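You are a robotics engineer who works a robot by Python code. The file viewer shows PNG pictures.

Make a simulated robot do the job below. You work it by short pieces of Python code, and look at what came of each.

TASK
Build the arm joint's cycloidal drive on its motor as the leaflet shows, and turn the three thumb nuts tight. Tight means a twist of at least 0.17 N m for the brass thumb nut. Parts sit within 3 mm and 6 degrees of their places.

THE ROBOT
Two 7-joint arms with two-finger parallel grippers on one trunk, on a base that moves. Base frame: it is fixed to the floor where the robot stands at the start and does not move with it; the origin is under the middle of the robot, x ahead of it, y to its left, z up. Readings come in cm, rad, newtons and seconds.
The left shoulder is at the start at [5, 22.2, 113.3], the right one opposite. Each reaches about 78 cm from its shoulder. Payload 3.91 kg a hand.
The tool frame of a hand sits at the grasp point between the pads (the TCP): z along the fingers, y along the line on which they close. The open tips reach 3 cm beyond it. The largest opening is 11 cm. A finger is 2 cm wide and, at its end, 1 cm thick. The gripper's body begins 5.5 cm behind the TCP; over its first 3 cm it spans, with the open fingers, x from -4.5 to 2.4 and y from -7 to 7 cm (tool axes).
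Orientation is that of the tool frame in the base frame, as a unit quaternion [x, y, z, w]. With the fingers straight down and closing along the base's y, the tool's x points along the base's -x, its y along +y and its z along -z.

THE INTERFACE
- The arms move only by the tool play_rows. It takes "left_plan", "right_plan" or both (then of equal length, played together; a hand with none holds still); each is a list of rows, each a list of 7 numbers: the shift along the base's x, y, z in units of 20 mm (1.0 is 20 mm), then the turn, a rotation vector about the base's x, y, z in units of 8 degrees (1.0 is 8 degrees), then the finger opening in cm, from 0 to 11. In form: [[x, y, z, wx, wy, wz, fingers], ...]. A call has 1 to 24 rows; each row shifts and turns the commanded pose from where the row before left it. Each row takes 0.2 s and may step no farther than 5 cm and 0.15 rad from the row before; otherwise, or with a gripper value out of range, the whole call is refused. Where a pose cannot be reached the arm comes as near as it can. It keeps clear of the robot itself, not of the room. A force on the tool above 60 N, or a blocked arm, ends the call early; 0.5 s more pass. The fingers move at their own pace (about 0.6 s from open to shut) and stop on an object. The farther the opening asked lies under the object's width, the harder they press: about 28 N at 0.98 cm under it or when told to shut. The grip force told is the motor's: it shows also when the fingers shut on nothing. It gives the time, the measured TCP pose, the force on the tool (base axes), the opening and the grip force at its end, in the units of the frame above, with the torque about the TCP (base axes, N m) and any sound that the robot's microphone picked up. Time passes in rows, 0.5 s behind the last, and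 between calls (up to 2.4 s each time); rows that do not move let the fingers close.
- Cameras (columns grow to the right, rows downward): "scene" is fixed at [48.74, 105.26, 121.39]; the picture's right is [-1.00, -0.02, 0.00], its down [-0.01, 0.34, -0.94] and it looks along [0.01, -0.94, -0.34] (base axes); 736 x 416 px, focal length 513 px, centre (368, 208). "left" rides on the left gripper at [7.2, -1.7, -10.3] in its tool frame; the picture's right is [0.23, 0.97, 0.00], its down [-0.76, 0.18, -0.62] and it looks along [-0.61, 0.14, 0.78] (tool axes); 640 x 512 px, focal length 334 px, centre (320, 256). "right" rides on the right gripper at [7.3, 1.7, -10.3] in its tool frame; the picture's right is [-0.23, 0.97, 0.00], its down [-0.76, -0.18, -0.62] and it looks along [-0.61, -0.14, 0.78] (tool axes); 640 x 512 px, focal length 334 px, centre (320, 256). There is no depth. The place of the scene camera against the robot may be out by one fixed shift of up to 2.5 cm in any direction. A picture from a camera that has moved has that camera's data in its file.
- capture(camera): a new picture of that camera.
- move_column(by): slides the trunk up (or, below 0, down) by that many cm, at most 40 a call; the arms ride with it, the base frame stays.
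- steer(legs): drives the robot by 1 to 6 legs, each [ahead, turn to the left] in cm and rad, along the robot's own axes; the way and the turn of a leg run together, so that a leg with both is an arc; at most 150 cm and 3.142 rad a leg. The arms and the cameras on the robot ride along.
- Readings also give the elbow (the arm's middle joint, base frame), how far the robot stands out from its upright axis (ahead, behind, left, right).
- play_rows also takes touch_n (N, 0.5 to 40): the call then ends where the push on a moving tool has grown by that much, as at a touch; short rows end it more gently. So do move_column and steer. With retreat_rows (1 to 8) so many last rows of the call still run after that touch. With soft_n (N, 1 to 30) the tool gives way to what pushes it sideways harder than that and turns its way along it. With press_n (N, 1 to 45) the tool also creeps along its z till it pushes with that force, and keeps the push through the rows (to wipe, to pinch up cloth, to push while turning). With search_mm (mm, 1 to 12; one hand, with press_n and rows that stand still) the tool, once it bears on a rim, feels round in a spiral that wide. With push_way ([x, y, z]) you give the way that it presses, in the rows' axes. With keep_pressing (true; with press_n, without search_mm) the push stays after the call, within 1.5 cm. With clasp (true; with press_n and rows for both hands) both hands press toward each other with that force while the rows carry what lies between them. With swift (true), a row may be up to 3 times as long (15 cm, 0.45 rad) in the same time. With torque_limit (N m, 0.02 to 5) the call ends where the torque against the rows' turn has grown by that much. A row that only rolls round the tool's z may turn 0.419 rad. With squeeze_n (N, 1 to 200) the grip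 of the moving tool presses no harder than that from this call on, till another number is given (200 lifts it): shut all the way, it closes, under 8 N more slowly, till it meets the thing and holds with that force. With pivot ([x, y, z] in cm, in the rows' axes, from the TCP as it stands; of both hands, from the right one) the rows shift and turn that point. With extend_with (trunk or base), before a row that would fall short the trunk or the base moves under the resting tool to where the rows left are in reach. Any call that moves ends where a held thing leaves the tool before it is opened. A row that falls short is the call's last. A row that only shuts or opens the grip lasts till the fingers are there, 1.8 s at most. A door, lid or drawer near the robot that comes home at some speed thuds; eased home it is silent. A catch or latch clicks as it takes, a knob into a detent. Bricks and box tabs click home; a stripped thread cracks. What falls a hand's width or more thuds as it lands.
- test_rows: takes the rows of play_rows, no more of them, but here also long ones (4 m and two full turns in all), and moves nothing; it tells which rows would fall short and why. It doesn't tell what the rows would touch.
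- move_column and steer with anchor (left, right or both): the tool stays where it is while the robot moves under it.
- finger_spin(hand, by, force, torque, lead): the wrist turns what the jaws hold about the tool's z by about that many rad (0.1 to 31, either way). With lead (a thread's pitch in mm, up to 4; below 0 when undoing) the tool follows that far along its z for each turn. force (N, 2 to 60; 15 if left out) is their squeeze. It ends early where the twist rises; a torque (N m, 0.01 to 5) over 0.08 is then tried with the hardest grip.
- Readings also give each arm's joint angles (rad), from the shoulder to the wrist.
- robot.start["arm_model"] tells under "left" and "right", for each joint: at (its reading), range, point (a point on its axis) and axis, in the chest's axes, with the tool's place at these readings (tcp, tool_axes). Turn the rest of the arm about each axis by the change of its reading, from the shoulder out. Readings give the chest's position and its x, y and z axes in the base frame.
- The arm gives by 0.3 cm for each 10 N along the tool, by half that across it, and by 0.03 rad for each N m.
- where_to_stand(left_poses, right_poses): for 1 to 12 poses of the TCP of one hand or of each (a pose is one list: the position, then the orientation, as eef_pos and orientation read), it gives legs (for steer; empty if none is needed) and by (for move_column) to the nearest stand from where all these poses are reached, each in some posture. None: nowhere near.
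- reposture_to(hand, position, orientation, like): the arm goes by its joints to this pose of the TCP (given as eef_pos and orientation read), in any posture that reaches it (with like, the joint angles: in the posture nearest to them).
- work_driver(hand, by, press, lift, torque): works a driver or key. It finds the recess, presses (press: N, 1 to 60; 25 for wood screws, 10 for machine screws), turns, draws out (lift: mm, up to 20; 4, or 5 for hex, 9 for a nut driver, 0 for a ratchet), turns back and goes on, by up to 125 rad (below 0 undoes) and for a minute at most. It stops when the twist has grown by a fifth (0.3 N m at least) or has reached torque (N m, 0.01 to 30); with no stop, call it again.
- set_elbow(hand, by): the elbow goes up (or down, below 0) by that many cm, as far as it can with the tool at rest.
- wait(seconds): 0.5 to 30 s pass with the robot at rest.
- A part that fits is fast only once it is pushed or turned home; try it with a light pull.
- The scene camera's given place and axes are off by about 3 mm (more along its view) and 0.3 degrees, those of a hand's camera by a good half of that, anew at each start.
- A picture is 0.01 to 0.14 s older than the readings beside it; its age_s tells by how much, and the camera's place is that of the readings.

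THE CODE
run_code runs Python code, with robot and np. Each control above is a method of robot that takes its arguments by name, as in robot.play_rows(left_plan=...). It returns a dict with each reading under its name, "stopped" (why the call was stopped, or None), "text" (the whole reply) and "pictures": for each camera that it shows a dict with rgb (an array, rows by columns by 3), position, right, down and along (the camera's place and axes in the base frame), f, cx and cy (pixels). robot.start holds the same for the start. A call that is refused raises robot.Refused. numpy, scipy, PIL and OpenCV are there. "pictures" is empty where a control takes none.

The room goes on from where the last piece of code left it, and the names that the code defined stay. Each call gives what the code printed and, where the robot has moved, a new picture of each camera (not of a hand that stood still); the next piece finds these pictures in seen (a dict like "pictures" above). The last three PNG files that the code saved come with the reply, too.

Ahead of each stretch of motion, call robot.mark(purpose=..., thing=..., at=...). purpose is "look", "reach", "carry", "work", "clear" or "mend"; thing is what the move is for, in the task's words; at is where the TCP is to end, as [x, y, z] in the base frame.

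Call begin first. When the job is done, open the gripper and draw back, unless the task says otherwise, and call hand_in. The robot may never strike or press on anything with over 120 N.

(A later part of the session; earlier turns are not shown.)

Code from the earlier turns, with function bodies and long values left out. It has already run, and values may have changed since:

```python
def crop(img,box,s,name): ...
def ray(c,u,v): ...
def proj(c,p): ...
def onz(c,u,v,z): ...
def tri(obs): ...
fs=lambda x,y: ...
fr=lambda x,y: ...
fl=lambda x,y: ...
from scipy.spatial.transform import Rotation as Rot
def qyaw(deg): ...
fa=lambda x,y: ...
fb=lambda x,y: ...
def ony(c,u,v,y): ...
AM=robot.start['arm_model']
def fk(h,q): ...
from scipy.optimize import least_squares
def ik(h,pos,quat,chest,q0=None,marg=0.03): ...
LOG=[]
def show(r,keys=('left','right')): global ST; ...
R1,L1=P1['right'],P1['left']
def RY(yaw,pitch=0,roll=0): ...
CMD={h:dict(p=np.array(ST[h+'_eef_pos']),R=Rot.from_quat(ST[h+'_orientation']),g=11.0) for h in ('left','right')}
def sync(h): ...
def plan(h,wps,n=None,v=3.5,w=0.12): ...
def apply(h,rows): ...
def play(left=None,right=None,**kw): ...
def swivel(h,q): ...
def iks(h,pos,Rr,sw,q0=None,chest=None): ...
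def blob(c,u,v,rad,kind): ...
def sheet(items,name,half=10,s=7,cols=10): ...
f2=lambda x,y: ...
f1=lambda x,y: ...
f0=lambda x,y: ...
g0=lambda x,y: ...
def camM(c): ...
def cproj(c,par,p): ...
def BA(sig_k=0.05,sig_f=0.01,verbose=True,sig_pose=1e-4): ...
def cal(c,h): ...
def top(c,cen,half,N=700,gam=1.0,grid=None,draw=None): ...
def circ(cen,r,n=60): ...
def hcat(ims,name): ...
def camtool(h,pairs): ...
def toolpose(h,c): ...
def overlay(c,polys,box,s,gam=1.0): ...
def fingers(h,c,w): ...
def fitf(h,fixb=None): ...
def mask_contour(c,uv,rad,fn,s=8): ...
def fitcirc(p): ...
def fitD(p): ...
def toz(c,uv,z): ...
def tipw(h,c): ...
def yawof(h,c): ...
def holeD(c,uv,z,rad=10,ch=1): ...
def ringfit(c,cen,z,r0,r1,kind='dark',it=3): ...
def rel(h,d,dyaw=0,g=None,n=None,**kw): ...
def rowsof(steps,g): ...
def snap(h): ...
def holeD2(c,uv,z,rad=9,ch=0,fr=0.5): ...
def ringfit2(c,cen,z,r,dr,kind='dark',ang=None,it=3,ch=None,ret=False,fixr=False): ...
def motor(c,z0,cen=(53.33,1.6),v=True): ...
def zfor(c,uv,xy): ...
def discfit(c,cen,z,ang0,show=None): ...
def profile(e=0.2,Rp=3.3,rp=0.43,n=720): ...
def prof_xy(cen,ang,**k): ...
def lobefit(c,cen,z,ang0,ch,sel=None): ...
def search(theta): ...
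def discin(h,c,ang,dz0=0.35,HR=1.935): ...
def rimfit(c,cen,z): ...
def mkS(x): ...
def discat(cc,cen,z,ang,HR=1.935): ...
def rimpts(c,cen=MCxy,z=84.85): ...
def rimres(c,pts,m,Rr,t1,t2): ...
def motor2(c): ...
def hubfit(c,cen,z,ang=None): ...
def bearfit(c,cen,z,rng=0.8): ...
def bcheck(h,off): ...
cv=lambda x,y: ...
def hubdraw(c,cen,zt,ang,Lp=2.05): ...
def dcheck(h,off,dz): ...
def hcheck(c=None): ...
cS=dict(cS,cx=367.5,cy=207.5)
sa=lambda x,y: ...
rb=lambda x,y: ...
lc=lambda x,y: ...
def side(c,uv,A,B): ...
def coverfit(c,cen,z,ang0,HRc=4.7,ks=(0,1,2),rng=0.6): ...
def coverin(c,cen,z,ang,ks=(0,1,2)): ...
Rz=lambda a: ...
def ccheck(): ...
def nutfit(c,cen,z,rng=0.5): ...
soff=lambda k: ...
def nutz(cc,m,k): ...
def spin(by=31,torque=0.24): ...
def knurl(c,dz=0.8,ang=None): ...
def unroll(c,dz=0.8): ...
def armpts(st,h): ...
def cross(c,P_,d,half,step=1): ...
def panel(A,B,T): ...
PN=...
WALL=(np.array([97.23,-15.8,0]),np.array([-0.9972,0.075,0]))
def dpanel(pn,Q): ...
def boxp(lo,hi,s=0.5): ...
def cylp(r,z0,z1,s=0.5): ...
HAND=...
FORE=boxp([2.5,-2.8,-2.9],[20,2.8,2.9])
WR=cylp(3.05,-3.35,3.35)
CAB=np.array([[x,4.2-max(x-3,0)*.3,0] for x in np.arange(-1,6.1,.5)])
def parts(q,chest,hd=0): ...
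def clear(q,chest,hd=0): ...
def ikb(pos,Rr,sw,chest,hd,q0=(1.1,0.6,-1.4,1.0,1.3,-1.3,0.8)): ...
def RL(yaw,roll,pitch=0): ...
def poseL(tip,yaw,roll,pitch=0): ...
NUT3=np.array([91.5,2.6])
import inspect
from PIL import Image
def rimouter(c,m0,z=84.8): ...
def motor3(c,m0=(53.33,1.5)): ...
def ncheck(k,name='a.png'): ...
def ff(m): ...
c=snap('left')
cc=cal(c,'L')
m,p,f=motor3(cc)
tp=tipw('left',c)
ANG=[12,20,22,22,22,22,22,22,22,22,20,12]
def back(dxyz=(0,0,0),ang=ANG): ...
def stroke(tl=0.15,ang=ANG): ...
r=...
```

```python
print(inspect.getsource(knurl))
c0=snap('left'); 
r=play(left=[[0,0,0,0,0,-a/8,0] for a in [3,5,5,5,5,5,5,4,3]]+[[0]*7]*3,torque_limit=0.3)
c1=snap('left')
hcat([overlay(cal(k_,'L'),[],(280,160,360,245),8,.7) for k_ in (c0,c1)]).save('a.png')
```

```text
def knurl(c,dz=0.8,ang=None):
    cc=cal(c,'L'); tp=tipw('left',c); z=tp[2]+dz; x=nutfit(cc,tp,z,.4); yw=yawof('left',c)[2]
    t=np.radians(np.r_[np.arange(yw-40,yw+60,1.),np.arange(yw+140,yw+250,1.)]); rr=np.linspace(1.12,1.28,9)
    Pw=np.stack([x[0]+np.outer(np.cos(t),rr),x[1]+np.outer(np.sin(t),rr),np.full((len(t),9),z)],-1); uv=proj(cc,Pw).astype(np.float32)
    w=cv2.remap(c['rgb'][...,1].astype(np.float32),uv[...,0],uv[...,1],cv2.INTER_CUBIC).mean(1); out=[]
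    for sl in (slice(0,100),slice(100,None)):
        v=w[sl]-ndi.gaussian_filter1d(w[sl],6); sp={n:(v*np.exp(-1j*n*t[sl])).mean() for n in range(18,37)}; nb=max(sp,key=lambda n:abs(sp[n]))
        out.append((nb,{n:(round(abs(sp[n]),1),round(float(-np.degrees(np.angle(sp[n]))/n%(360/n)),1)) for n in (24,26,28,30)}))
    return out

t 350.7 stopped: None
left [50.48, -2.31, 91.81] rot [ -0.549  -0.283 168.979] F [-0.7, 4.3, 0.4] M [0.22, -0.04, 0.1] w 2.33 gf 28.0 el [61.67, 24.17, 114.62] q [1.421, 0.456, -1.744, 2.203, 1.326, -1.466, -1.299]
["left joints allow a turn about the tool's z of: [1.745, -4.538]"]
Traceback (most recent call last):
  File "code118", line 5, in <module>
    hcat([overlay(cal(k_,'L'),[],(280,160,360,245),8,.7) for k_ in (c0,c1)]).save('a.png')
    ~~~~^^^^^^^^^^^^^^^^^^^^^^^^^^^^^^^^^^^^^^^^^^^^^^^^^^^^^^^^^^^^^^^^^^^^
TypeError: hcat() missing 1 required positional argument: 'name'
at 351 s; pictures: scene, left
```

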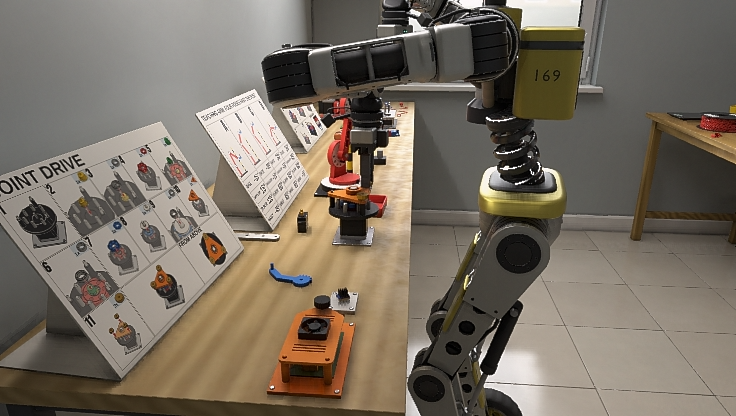

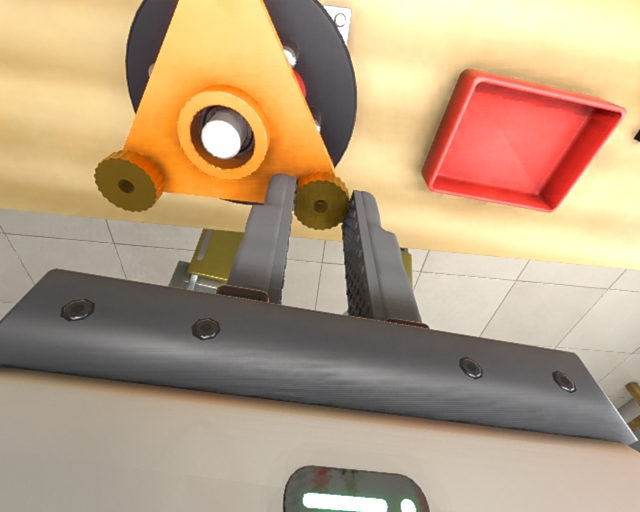

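```python
hcat([overlay(cal(k_,'L'),[],(280,160,360,245),8,.7) for k_ in (c0,c1)],'a.png')
for k_ in (c0,c1): print(yawof('left',k_),knurl(k_,0.65))
for L in LOG:
    if 234<L['clock']<243: print(L['clock'],L['stopped'],L['left_moment'],L['left_force'],L['left_gripper_width'],L['left_joint angles'][6])
```

```text
[  -0.262   -0.164 -151.557] [(24, {24: (np.float64(7.5), 4.1), 26: (np.float64(4.3), 6.0), 28: (np.float64(1.5), 4.5), 30: (np.float64(1.3), 5.4)}), (24, {24: (np.float64(1.4), 8.0), 26: (np.float64(0.5), 10.5), 28: (np.float64(0.5), 8.2), 30: (np.float64(0.2), 11.3)})]
[ -0.605  -0.321 169.046] [(24, {24: (np.float64(7.3), 14.2), 26: (np.float64(3.1), 13.1), 28: (np.float64(1.5), 6.0), 30: (np.float64(1.4), 5.6)}), (24, {24: (np.float64(2.4), 14.5), 26: (np.float64(1.6), 12.8), 28: (np.float64(0.3), 7.6), 30: (np.float64(0.6), 5.6)})]
235.0 it turns too hard, or the strokes slip, at about 0.21 N m [0.03, -0.01, 0.03] [-0.6, 0.3, 0.2] 3.76 0.082
235.8 None [-0.01, -0.02, -0.03] [-0.1, -0.7, 1.2] 2.37 0.082
239.7 None [0.01, -0.01, 0.2] [-0.4, -0.1, 0.1] 2.36 -0.241
240.9 None [0.0, 0.0, 0.21] [0.4, -1.1, 0.3] 2.36 -0.358
242.2 None [0.02, -0.01, 0.15] [0.3, -0.4, 0.3] 2.36 -0.78
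at 351 s; pictures: a.png
```

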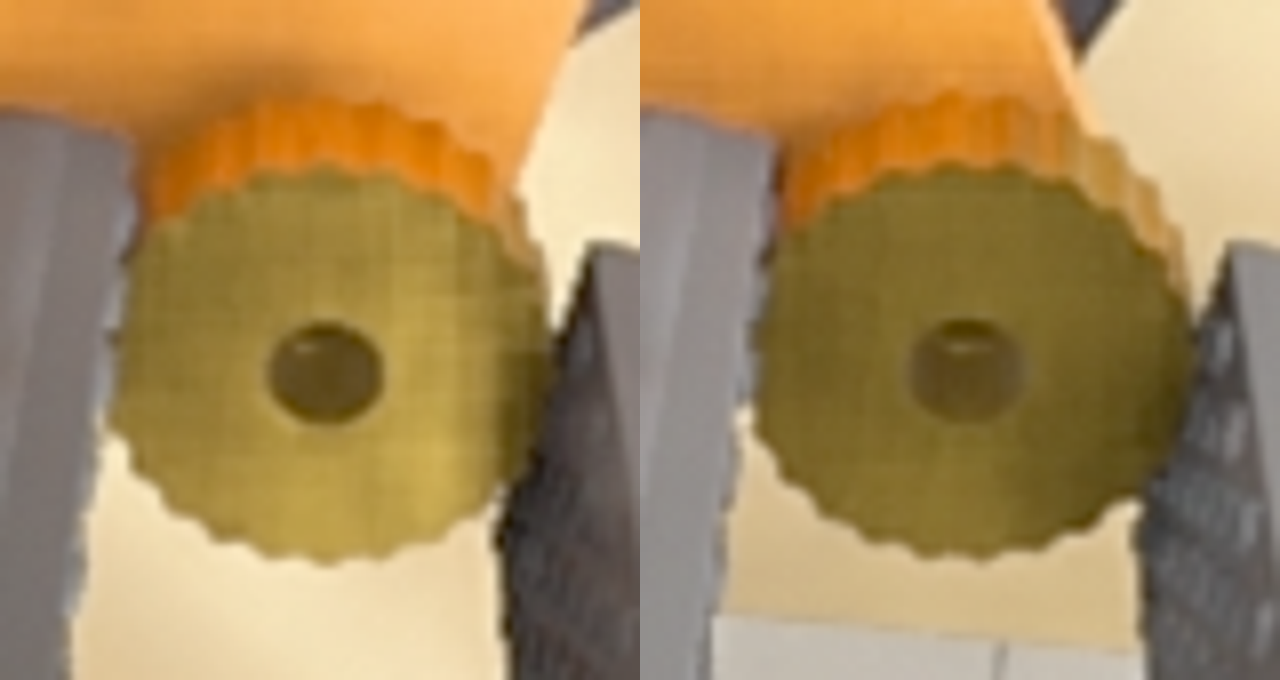

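```python
r=play(left=[[0,0.015,0,0,0,-a/8,0] for a in [4,6]]+[[0,0,0,0,0,-a/8,0] for a in [5,3]],torque_limit=0.25)
c2=snap('left'); print(yawof('left',c2),knurl(c2,0.65))
```

```text
t 352.2 stopped: None
left [50.68, -2.25, 91.89] rot [ -0.333  -0.085 151.4  ] F [3.1, 2.2, -0.1] M [0.0, -0.04, 0.22] w 2.35 gf 28.4 el [62.0, 23.93, 115.06] q [1.442, 0.452, -1.763, 2.204, 1.33, -1.449, -1.599]
["left joints allow a turn about the tool's z of: [1.396, -4.712]"]
[ -0.523  -0.076 151.52 ] [(24, {24: (np.float64(8.9), 3.8), 26: (np.float64(4.9), 2.2), 28: (np.float64(1.3), 6.6), 30: (np.float64(1.8), 5.2)}), (24, {24: (np.float64(2.6), 4.1), 26: (np.float64(2.2), 2.0), 28: (np.float64(0.5), 1.9), 30: (np.float64(0.6), 5.9)})]
at 352 s; pictures: scene, left
```

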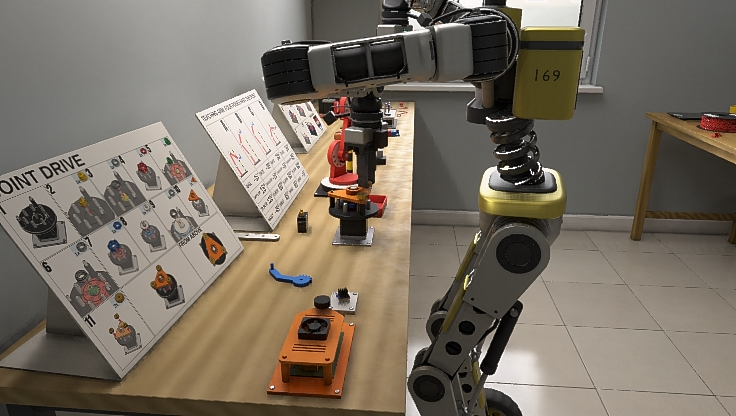

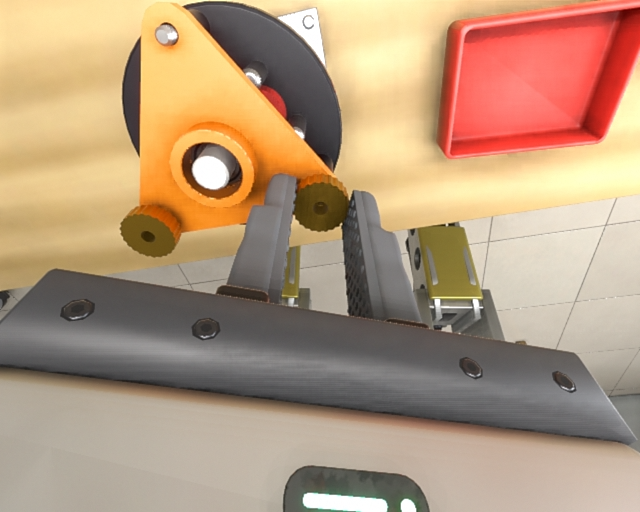

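```python
r=play(left=[[0.01,0.01,0,0,0,-a/8,0] for a in [4,5]]+[[0,0,0,0,0,-a/8,0] for a in [4,2]],torque_limit=0.15)
c3=snap('left'); print(yawof('left',c3),knurl(c3,0.65))
```

```text
t 353.3 stopped: None
left [50.7, -2.24, 91.9] rot [ -0.17   -0.192 136.206] F [0.0, -0.1, 0.4] M [0.07, -0.03, 0.22] w 2.36 gf 27.8 el [61.53, 24.1, 115.61] q [1.459, 0.454, -1.778, 2.204, 1.339, -1.429, -1.864]
["left joints allow a turn about the tool's z of: [1.047, -5.061]"]
[ -0.227  -0.338 136.331] [(24, {24: (np.float64(10.9), 0.4), 26: (np.float64(7.5), 11.2), 28: (np.float64(1.6), 2.9), 30: (np.float64(3.5), 11.2)}), (24, {24: (np.float64(2.8), 2.0), 26: (np.float64(1.4), 13.4), 28: (np.float64(0.5), 12.8), 30: (np.float64(0.2), 10.2)})]
at 353 s; pictures: scene, left
```

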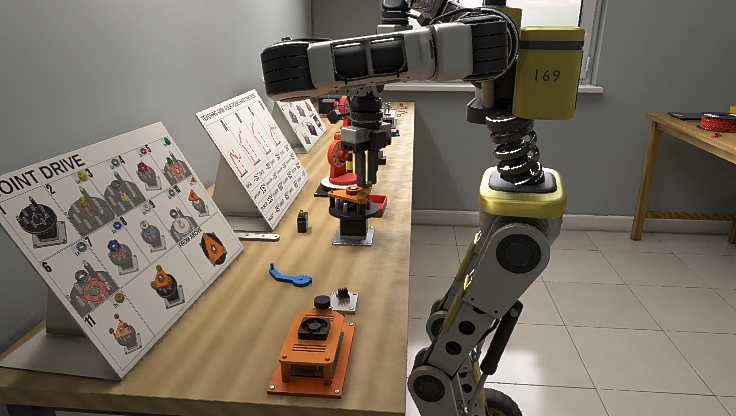

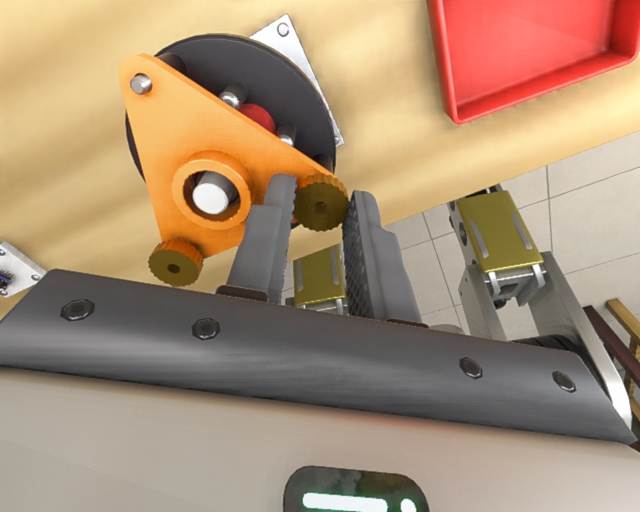

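```python
print(NUT3,WALL); print(PN); print({k:(v.shape,v.min(0),v.max(0)) for k,v in HAND.items()}); print(FORE.min(0),FORE.max(0),WR.min(0),WR.max(0),CAB.min(0),CAB.max(0))
for L in LOG[-14:]: print(L['clock'],round(swivel('left',np.array(L['left_joint angles'])),1),L['left_joint angles'][6])
for L in LOG: 
    if 249<L['clock']<257: print(L['clock'],round(swivel('left',np.array(L['left_joint angles'])),1),L['left_joint angles'])
```

```text
[91.5  2.6] (array([ 97.23, -15.8 ,   0.  ]), array([-0.997,  0.075,  0.   ]))
[{'A': array([75.95,  9.28, 78.1 ]), 'u': array([0.143, 0.99 , 0.   ]), 'v': array([ 0.484, -0.07 ,  0.873]), 'n': array([-0.864,  0.125,  0.489]), 'Lu': np.float64(41.901800677297864), 'Lv': np.float64(30.084726708486112)}, {'A': array([71.8 , -0.43, 78.1 ]), 'u': array([-0.073, -0.997,  0.   ]), 'v': array([ 0.496, -0.036,  0.868]), 'n': array([-0.865,  0.063,  0.497]), 'Lu': np.float64(42.18259475186419), 'Lv': np.float64(30.141913841216493)}]
{'rail': ((1246, 3), array([ -2.4,  -7. , -10.6]), array([ 2.4,  7. , -5.5])), 'box': ((386, 3), array([ -4.5,  -3.2, -10.6]), array([-2.4,  3.2, -6. ])), 'cam': ((218, 3), array([  6.6,  -3.4, -13. ]), array([ 9.6, -0.4, -9.6])), 'ft': ((516, 3), array([ -3.35 ,  -3.341, -16.   ]), array([  3.35 ,   3.341, -10.6  ])), 'fing': ((726, 3), array([-1. , -3.7, -5.5]), array([1. , 3.7, 3. ]))}
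[ 2.5 -2.8 -2.9] [20.   2.8  2.9] [-3.05 -3.04 -3.35] [3.05 3.04 3.35] [-1.   3.3  0. ] [6.  4.2 0. ]
319.5 -18.6 1.96
320.8 -18.6 1.948
324.3 2.2 -2.138
325.4 2.2 -2.136
326.3 2.3 -2.136
329.8 -20.5 1.936
332.6 2.6 -2.142
336.3 -20.2 1.941
339.1 3.8 -2.131
343.8 -19.1 1.946
346.2 -3.1 -0.621
350.7 -0.3 -1.299
352.2 0.9 -1.599
353.3 1.9 -1.864
250.2 11.8 [0.897, 1.246, -1.237, 0.855, 1.628, -1.21, -0.176]
251.7 12.1 [0.871, 1.18, -1.234, 0.766, 1.627, -1.173, -0.202]
256.5 -18.8 [1.112, 0.463, -1.438, 2.21, 1.196, -1.745, 1.955]
at 353 s; pictures: none, as the robot has not moved
```

```python
def nullv(q,h='left'):
    p,Rm,_=fk(h,q); J=[]
    for i in range(7):
        d=np.zeros(7); d[i]=1e-5; p2,R2,_=fk(h,q+d); J.append(np.r_[(p2-p)/100,Rot.from_matrix(R2@Rm.T).as_rotvec()]/1e-5)
    n=np.linalg.svd(np.array(J).T)[2][-1]; 
    return n*np.sign(swivel(h,q+1e-3*n)-swivel(h,q))
Qs=np.unique(np.array([L['left_joint angles'] for L in LOG if 'left_joint angles' in L]).round(2),axis=0)
N=np.array([nullv(q) for q in Qs]); rg=np.array(AM['left']['range']); mid=rg.mean(1); half=(rg[:,1]-rg[:,0])/2
print(len(Qs))
def resid(x): 
    w=np.exp(np.r_[0,x[:6]]); return (N*w*(Qs-x[6:13])).sum(1)/(N*N*w).sum(1)
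s=least_squares(lambda x:np.r_[resid(x),0.01*x[:6],0.01*(x[6:]-mid)],np.r_[np.zeros(6),mid],loss='soft_l1',f_scale=.05); print(np.exp(s.x[:6]),s.x[6:],np.percentile(abs(resid(s.x)),[50,80,95,100]))
XW=s.x
def natural(pos,Rr,chest,hd):
    w=np.exp(np.r_[0,XW[:6]]); best=None
    for sw in range(-30,41,5):
        q,e,_,_=ikb(pos,Rr,sw,chest,hd); cst=(w*(q-XW[6:])**2).sum()+100*e
        if best is None or cst<best[0]: best=(cst,sw,q,e)
    return best[1:]
ch=np.array([21.95,0.1,119.25])
print(natural((74.83,50.9,83.6),RY(0),ch,-15),natural((50.7,-2.3,92),RY(0),ch,-15),natural((50.7,-2.3,92),RY(120),ch,-15))
for hd in (-40,-45,-50):
  for cz in (119.25,123.9):
    pos,Rr=poseL((91.5,2.6,78.5),-15,5.5); print(hd,cz,natural(pos,Rr,np.array([21.95,.1,cz]),hd))
```

```text
74
[1.695 0.936 1.009 0.362 0.962 0.006] [-1.977 -0.708 -3.607  1.24  -3.381  1.027 -0.865] [0.026 0.042 0.07  0.288]
(10, array([ 0.866,  1.244, -1.179,  0.868,  1.592, -1.218, -0.162]), np.float64(0.0)) (5, array([ 1.507,  0.436, -1.829,  2.2  ,  1.353, -1.377,  2.055]), np.float64(0.0)) (-30, array([-0.253, -0.371, -0.554,  2.303, -0.561, -1.977,  2.505]), np.float64(5.19))
-40 119.25 (10, array([ 1.202,  0.787, -1.592,  0.758,  1.504, -1.227,  0.439]), np.float64(0.0))
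-40 123.9 (15, array([ 1.135,  0.656, -1.654,  0.52 ,  1.606, -1.127,  0.327]), np.float64(0.0))
-45 119.25 (10, array([ 1.135,  0.958, -1.516,  0.899,  1.472, -1.222,  0.492]), np.float64(0.0))
-45 123.9 (15, array([ 1.08 ,  0.85 , -1.583,  0.715,  1.553, -1.114,  0.416]), np.float64(0.0))
-50 119.25 (10, array([ 1.015,  1.11 , -1.389,  1.006,  1.446, -1.219,  0.524]), np.float64(0.0))
-50 123.9 (15, array([ 0.98 ,  1.011, -1.47 ,  0.845,  1.513, -1.105,  0.465]), np.float64(0.0))
at 353 s; pictures: none, as the robot has not moved
```

```python
import itertools
def minclear(tip,yaw,roll,pitch,chest,hd,sws):
    pos,Rr=poseL(tip,yaw,roll,pitch); out=[]
    for sw in sws:
        q,e,_,s_=ikb(pos,Rr,sw,chest,hd); cl,fa=clear(q,chest,hd); k=list(cl)[0]; out.append((k,cl[k],e))
    return out
for hd,cz in ((-45,123.9),(-50,123.9),(-55,123.9),(-50,119.25)):
    chest=np.array([21.95,.1,cz]); res=[]
    for yaw,roll,pitch in itertools.product((-10,-15,-20),(3,5,7),(0,3)):
        o=minclear((91.5,2.6,78.5),yaw,roll,pitch,chest,hd,(-5,12)); res.append((min(x[1] for x in o),yaw,roll,pitch,o))
    res.sort(key=lambda x:-x[0]); print(hd,cz)
    for x in res[:3]: print('   ',x)
    for x in [x for x in res if x[2]==3][:1]+[x for x in res if x[2]==5 and x[3]==0][:1]: print('  r3/5',x)
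```

```text
-45 123.9
    (1.06, -20, 5, 3, [('fore1', 1.06, np.float64(0.0)), ('fore1', 1.11, np.float64(0.0))])
    (1.04, -15, 5, 3, [('fore1', 1.04, np.float64(0.0)), ('fore1', 1.11, np.float64(0.0))])
    (0.82, -15, 5, 0, [('fore1', 0.82, np.float64(0.0)), ('fore1', 0.84, np.float64(0.0))])
  r3/5 (0.53, -20, 3, 3, [('fore1', 0.53, np.float64(0.0)), ('fore1', 0.58, np.float64(0.0))])
  r3/5 (0.82, -15, 5, 0, [('fore1', 0.82, np.float64(0.0)), ('fore1', 0.84, np.float64(0.0))])
-50 123.9
    (0.81, -15, 7, 3, [('fore2', 0.81, np.float64(0.0)), ('cam2', 0.82, np.float64(0.0))])
    (0.68, -20, 5, 3, [('fore1', 0.68, np.float64(0.0)), ('fore1', 0.77, np.float64(0.0))])
    (0.66, -15, 5, 3, [('fore1', 0.66, np.float64(0.0)), ('fore1', 0.71, np.float64(0.0))])
  r3/5 (0.21, -20, 3, 3, [('fore1', 0.22, np.float64(0.0)), ('fore1', 0.21, np.float64(0.0))])
  r3/5 (0.57, -20, 5, 0, [('fore1', 0.57, np.float64(0.0)), ('fore1', 0.58, np.float64(0.0))])
-55 123.9
    (0.82, -15, 7, 3, [('cam2', 0.82, np.float64(0.0)), ('cam2', 0.82, np.float64(0.0))])
    (0.71, -20, 7, 3, [('fore2', 0.71, np.float64(0.0)), ('fore2', 0.85, np.float64(0.0))])
    (0.54, -15, 7, 0, [('fore2', 0.54, np.float64(0.0)), ('fore2', 0.54, np.float64(0.0))])
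  r3/5 (0.06, -20, 3, 3, [('fore1', 0.06, np.float64(0.0)), ('fore1', 0.07, np.float64(0.0))])
  r3/5 (0.44, -20, 5, 0, [('fore1', 0.44, np.float64(0.0)), ('fore1', 0.46, np.float64(0.0))])
-50 119.25
    (0.5, -15, 7, 0, [('fore1', 0.5, np.float64(0.0)), ('fore1', 0.6, np.float64(0.0))])
    (0.5, -20, 7, 0, [('fore1', 0.5, np.float64(0.0)), ('fore2', 0.62, np.float64(0.0))])
    (0.48, -20, 7, 3, [('fore1', 0.48, np.float64(0.0)), ('fore1', 0.62, np.float64(0.0))])
  r3/5 (-0.13, -10, 3, 0, [('fore1', -0.13, np.float64(0.0)), ('cable1', -0.08, np.float64(0.0))])
  r3/5 (0.13, -20, 5, 0, [('fore1', 0.13, np.float64(0.0)), ('fore1', 0.14, np.float64(0.0))])
at 353 s; pictures: none, as the robot has not moved
```

```python
robot.mark(purpose='clear',thing='second brass thumb nut',at=[61.0,15.0,105.0])
sync('left'); p0=CMD['left']['p'].copy()
rows=[[0,0,0,0,0,0,3.2],[0,0,0.4,0,0,0,3.2],[0,0,0.9,0,0,0,3.2]]
ang=np.array([12,19,22,22,22,22,22,22,22,22,19,12.8]); 
from scipy.interpolate import PchipInterpolator
wp=np.array([p0+[0,0,2.6],p0+[1.5,2.5,7.5],[61,15,105]]); u=np.r_[0,np.cumsum(ang)]/ang.sum(); P=PchipInterpolator([0,.3,1],wp)(u)
rows+=[[*((P[i+1]-P[i])/2),0,0,ang[i]/8,3.4] for i in range(len(ang))]
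rows=[[float(x) for x in r_] for r_ in rows]
try: r=play(left=rows)
except robot.Refused as e: print('refused',e)
```

```text
refused row 4 steps farther than a row can; nothing moved
at 353 s; pictures: scene
```

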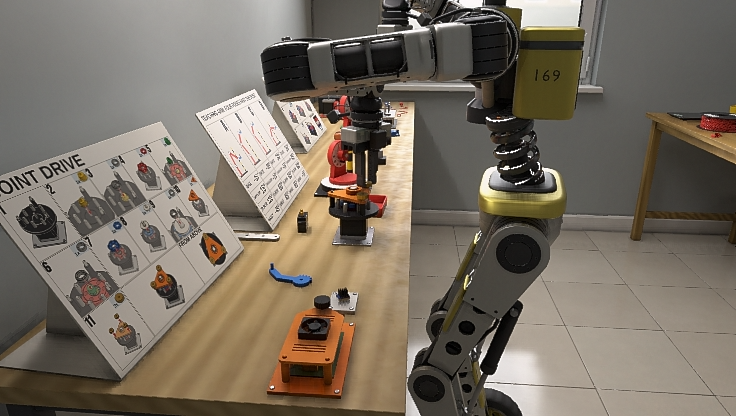

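```python
rows=[[0,0,0,0,0,0,3.2],[0,0,0.4,0,0,0,3.2],[0,0,0.9,0,0,0,3.2]]
ang=np.array([5]+[8.4]*18+[5.]); 
u=np.r_[0,np.cumsum(ang)]/ang.sum(); P=PchipInterpolator([0,.3,1],wp)(u)
rows+=[[*((P[i+1]-P[i])/2),0,0,ang[i]/8,3.4] for i in range(len(ang))]
rows=[[float(x) for x in r_] for r_ in rows]
r=play(left=rows)
```

```text
t 358.5 stopped: None
left [60.97, 15.05, 104.82] rot [ -0.332  -0.337 -62.831] F [0.3, 0.0, -0.1] M [0.0, -0.02, 0.0] w 3.34 gf 0.1 el [52.05, 42.35, 121.26] q [1.688, 1.178, -1.536, 2.236, 1.7, -1.649, 0.232]
["left joints allow a turn about the tool's z of: [3.142, -2.793]"]
at 359 s; pictures: scene, left
```

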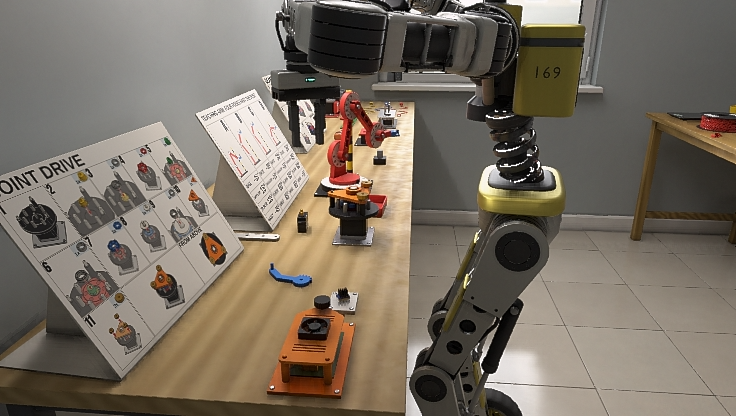

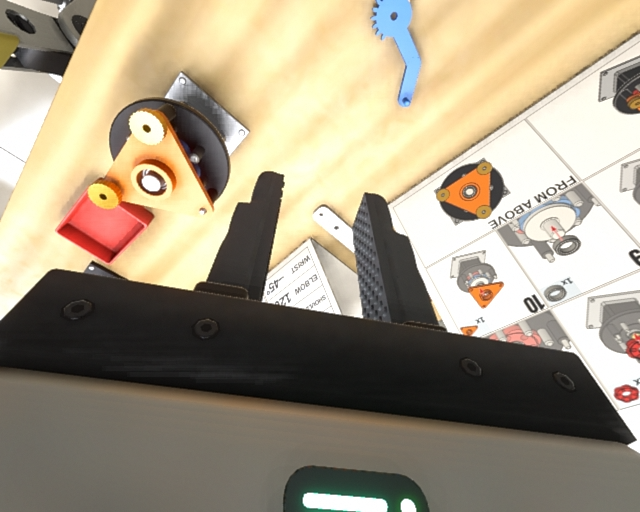

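```python
robot.mark(purpose='reach',thing='third brass thumb nut',at=[91.5,2.3,81.5])
s15=snap('scene')
r=robot.move_column(by=4.6); show(r); print(r['robot x, y, heading'],r['chest position'],r['trunk travel left (down, up)']); sync('left'); sync('right')
def legpt(uv0,uv1):
    def f(x):
        o=[]
        for hd,uv in ((0,uv0),(-15,uv1)):
            P=Rz(hd).apply([x[0],x[1],0])+[21.95,0.05,x[2]]; o+=list(proj(cS,P)-uv)
        return o
    s=least_squares(f,[0,15,80]); return s.x,s.fun
print('hip',legpt((542.5,251.5),(522,256))); print('knee',legpt((450.5,398),(428,384)))
s=snap('scene'); hcat([Image.fromarray(k['rgb']).crop((380,150,600,416)).resize((660,798),Image.BICUBIC) for k in (s15,s)],'a.png')
```

```text
t 359.6 stopped: None
left [60.9, 15.06, 109.4] rot [ -0.293  -0.18  -63.087] F [0.2, 0.8, 0.4] M [0.01, -0.01, 0.01] w 3.34 gf 0.0 el [52.47, 42.76, 125.56] q [1.691, 1.176, -1.536, 2.238, 1.702, -1.653, 0.23]
right [44.21, -24.76, 116.31] rot [  0.025  -0.112 -25.431] F [0.3, -0.2, -0.1] M [-0.02, 0.0, 0.0] w 3.07 gf 0.0 el [30.7, -50.09, 131.0] q [1.957, 0.988, -1.487, 2.363, -1.131, 1.698, -1.55]
[21.98, 0.15, -0.261] [22.01, -0.08, 124.02] [-48.2, 0.0]
hip (array([-5.75 , 15.284, 80.611]), array([-0.072,  1.282,  0.204, -1.258]))
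knee (array([10.612, 18.721, 49.016]), array([ 0.131, -1.427, -0.387,  1.446]))
at 360 s; pictures: scene, right, left, a.png
```

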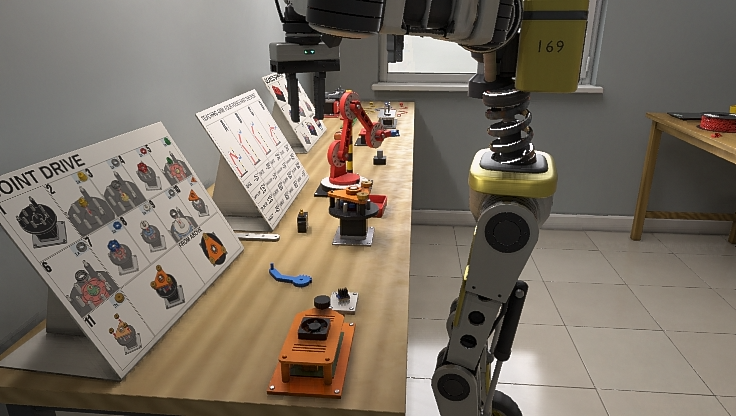

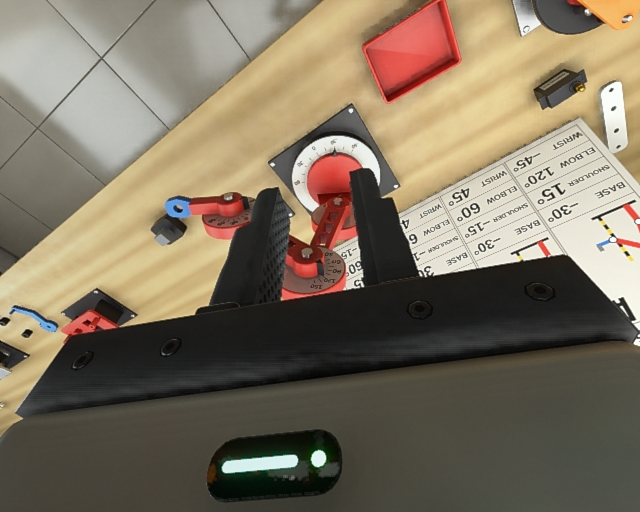

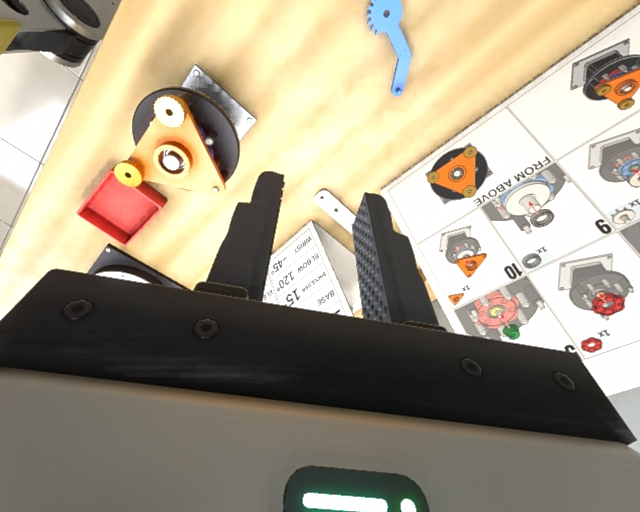

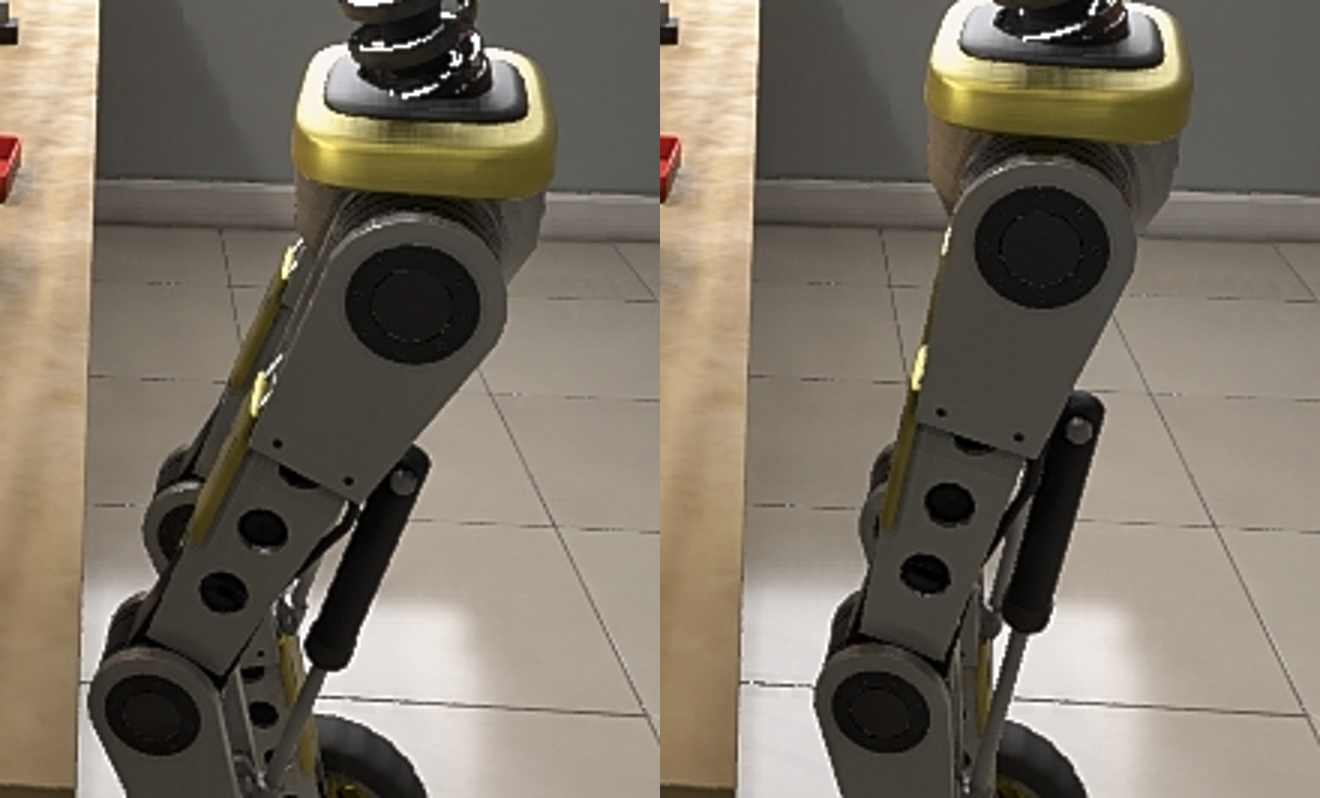

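```python
r=robot.steer(legs=[[0,-0.524]]); show(r); print(r['robot x, y, heading'],r['chest position'],r['chest axes']); sync('left'); sync('right')
CH=np.array(r['chest position']); HD=np.degrees(r['robot x, y, heading'][2]); print(CH,HD,swivel('left',np.array(r['left_joint angles'])))
```

```text
t 361.6 stopped: stopped in leg 1: the robot was blocked (the scanner: something stands in the base's way); the commanded pose is now the measured one
left [60.95, 14.96, 109.35] rot [ -0.233  -0.278 -63.184] F [0.0, 0.7, -0.9] M [0.0, -0.01, 0.03] w 3.34 gf 0.0 el [52.35, 42.57, 125.45] q [1.691, 1.176, -1.534, 2.236, 1.703, -1.653, 0.23]
right [44.23, -24.83, 116.49] rot [  0.      0.    -25.431] F [0.7, 0.4, -0.1] M [0.01, -0.01, -0.02] w 3.07 gf 0.0 el [30.64, -50.12, 130.94] q [1.957, 0.988, -1.487, 2.363, -1.131, 1.7, -1.55]
[21.98, 0.15, -0.263] [22.0, -0.08, 124.03] [[0.965, -0.2622, 0.0], [0.2622, 0.965, 0.0], [0.0, 0.0, 1.0]]
[ 22.    -0.08 124.03] -15.068790011940651 -1.5994763723398187
at 362 s; pictures: scene
```

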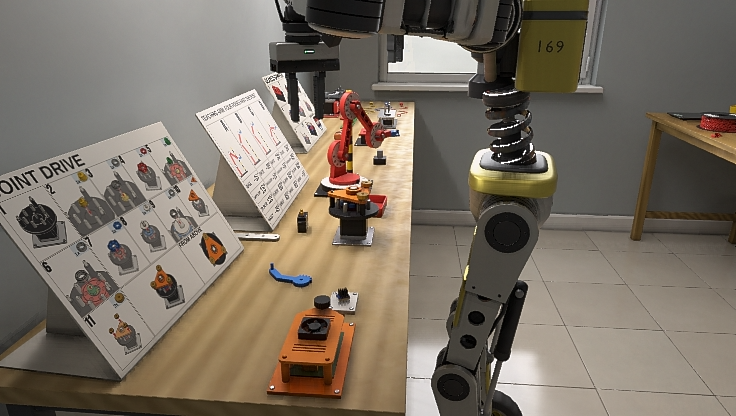

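```python
print(r['text'])
cl=snap('left'); cr=snap('right'); s=snap('scene')
overlay(cal(cl,'L'),[],(0,0,200,240),5,.6).save('a.png')
overlay(dict(cS,rgb=s['rgb']),[],(380,300,736,416),4,.6).save('b.png')
overlay(dict(cS,rgb=s['rgb']),[],(0,330,250,416),5,.45).save('c.png')
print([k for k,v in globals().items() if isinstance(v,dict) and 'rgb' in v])
```

```text
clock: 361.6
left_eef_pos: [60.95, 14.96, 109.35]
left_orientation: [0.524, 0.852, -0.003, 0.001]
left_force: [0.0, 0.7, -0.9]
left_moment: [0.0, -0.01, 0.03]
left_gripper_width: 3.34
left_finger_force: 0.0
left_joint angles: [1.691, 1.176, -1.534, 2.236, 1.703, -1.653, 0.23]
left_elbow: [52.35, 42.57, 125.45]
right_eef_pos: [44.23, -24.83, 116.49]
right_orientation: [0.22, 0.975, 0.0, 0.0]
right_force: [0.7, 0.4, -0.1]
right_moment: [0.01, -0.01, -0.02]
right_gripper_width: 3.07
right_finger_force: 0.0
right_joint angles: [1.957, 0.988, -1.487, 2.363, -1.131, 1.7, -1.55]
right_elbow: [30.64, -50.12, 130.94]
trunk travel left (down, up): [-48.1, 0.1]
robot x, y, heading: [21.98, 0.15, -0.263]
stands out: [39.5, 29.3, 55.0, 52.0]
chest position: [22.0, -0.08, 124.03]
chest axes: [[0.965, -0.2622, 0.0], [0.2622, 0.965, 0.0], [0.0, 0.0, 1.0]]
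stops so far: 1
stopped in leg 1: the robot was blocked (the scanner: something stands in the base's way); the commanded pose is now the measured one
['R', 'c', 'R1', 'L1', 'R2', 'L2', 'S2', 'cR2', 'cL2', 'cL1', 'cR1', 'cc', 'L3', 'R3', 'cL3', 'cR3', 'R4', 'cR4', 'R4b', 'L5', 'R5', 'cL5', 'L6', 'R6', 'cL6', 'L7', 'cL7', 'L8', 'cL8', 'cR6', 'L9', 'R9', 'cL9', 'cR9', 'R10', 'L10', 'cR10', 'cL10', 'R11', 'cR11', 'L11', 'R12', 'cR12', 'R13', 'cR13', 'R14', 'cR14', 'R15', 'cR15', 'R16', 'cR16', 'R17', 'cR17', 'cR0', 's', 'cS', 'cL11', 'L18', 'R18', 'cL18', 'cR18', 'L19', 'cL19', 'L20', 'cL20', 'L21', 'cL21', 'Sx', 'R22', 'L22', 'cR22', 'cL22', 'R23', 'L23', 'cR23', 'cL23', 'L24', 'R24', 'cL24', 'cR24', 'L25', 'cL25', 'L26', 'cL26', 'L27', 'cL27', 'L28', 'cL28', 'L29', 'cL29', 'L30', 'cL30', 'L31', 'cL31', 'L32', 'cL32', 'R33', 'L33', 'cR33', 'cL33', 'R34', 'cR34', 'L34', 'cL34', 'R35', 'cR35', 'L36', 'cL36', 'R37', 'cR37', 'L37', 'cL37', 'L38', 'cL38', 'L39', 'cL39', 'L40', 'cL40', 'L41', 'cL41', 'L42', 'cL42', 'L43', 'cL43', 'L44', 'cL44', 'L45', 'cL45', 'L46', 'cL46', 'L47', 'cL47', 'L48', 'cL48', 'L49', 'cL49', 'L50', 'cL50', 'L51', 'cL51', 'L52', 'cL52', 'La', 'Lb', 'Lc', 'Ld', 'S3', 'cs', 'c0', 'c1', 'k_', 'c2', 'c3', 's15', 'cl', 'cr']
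at 362 s; pictures: a.png, b.png, c.png
```

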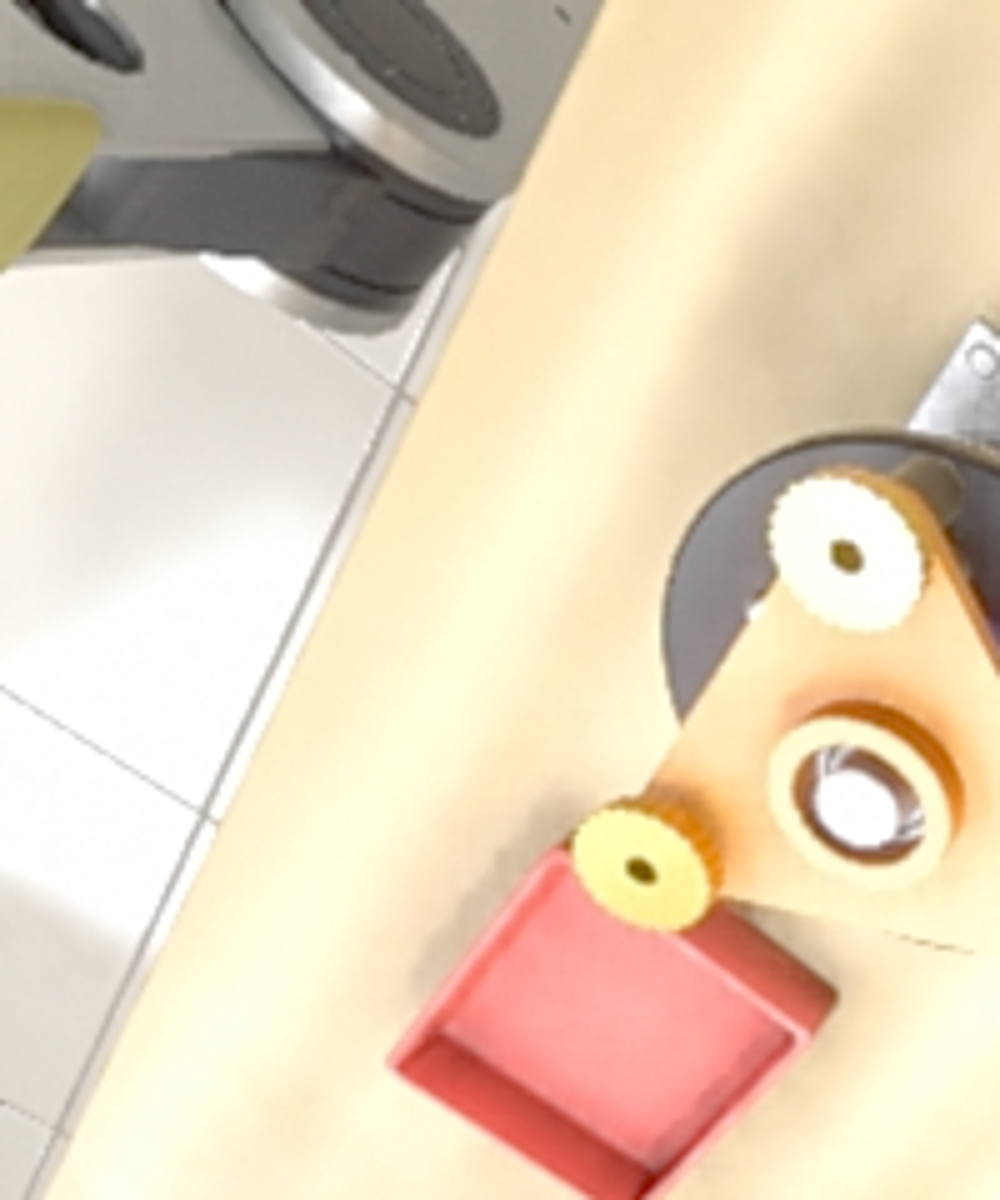

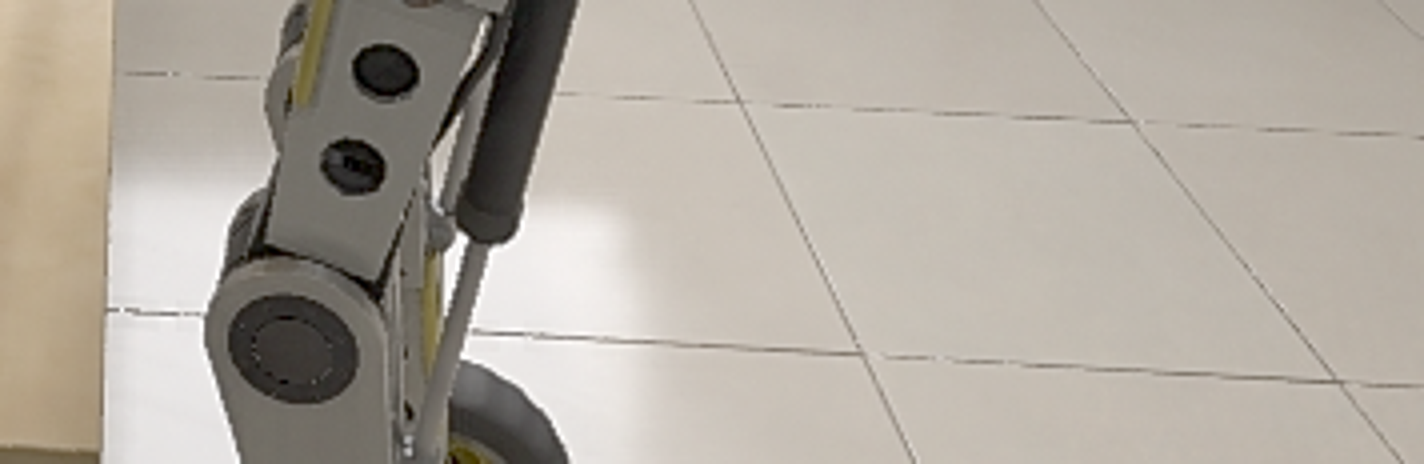

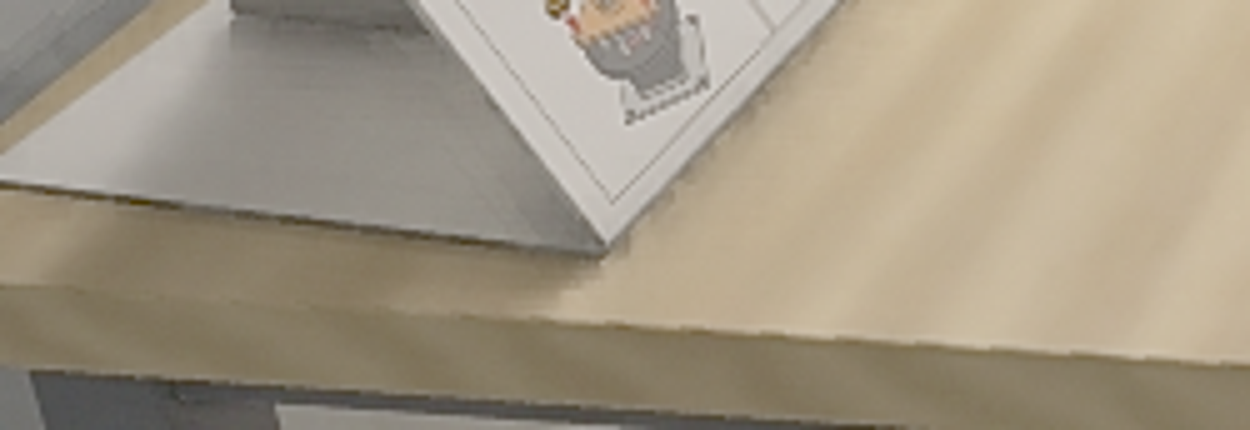

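```python
st=robot.start['pictures']
print({k:(v['position'],np.round(v['along'],2)) for k,v in st.items()})
def gam(a,g=.7): return Image.fromarray((255*(a/255.)**g).astype(np.uint8))
hcat([gam(st['left']['rgb']),gam(st['right']['rgb'])],'a.png')
hcat([gam(L1['rgb']),gam(R1['rgb'])],'b.png')
gam(st['scene']['rgb']).resize((1472,832),Image.BICUBIC).save('c.png')
print(L1['position'],R1['position'])
print(robot.start['text'][:1500])
```

```text
{'scene': (array([ 48.74, 105.26, 121.39]), array([ 0.01, -0.94, -0.34])), 'right': (array([ 26.81,   2.93, 125.12]), array([ 0.61, -0.14, -0.78])), 'left': (array([ 27.28,  32.58, 126.73]), array([ 0.61,  0.14, -0.78]))}
[ 49.14  32.66 126.81] [ 48.67   2.87 125.21]
clock: 0.0
left_eef_pos: [34.46, 34.19, 116.39]
left_orientation: [-0.001, 1.0, 0.0, 0.001]
left_force: [0.3, -0.2, -0.2]
left_moment: [0.01, -0.02, 0.01]
left_gripper_width: 11.03
left_finger_force: 0.1
left_joint angles: [-0.08, 2.201, 0.429, 1.836, 2.264, -1.67, 0.469]
left_elbow: [8.27, 45.57, 131.09]
right_eef_pos: [34.14, 1.06, 114.62]
right_orientation: [0.002, 1.0, 0.001, 0.0]
right_force: [-0.4, -1.0, 0.8]
right_moment: [0.0, -0.01, 0.03]
right_gripper_width: 11.0
right_finger_force: 0.1
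right_joint angles: [1.866, 0.171, -1.203, 1.655, -1.222, 1.944, -1.536]
right_elbow: [33.22, -25.5, 122.77]
trunk travel left (down, up): [-37.5, 10.7]
robot x, y, heading: [0.29, -0.17, -0.001]
stands out: [40.0, 29.3, 53.1, 31.5]
chest position: [0.05, 0.0, 113.36]
chest axes: [[1.0, 0.0, 0.0], [0.0, 1.0, 0.0], [0.0, 0.0, 1.0]]
at 362 s; pictures: a.png, b.png, c.png
```

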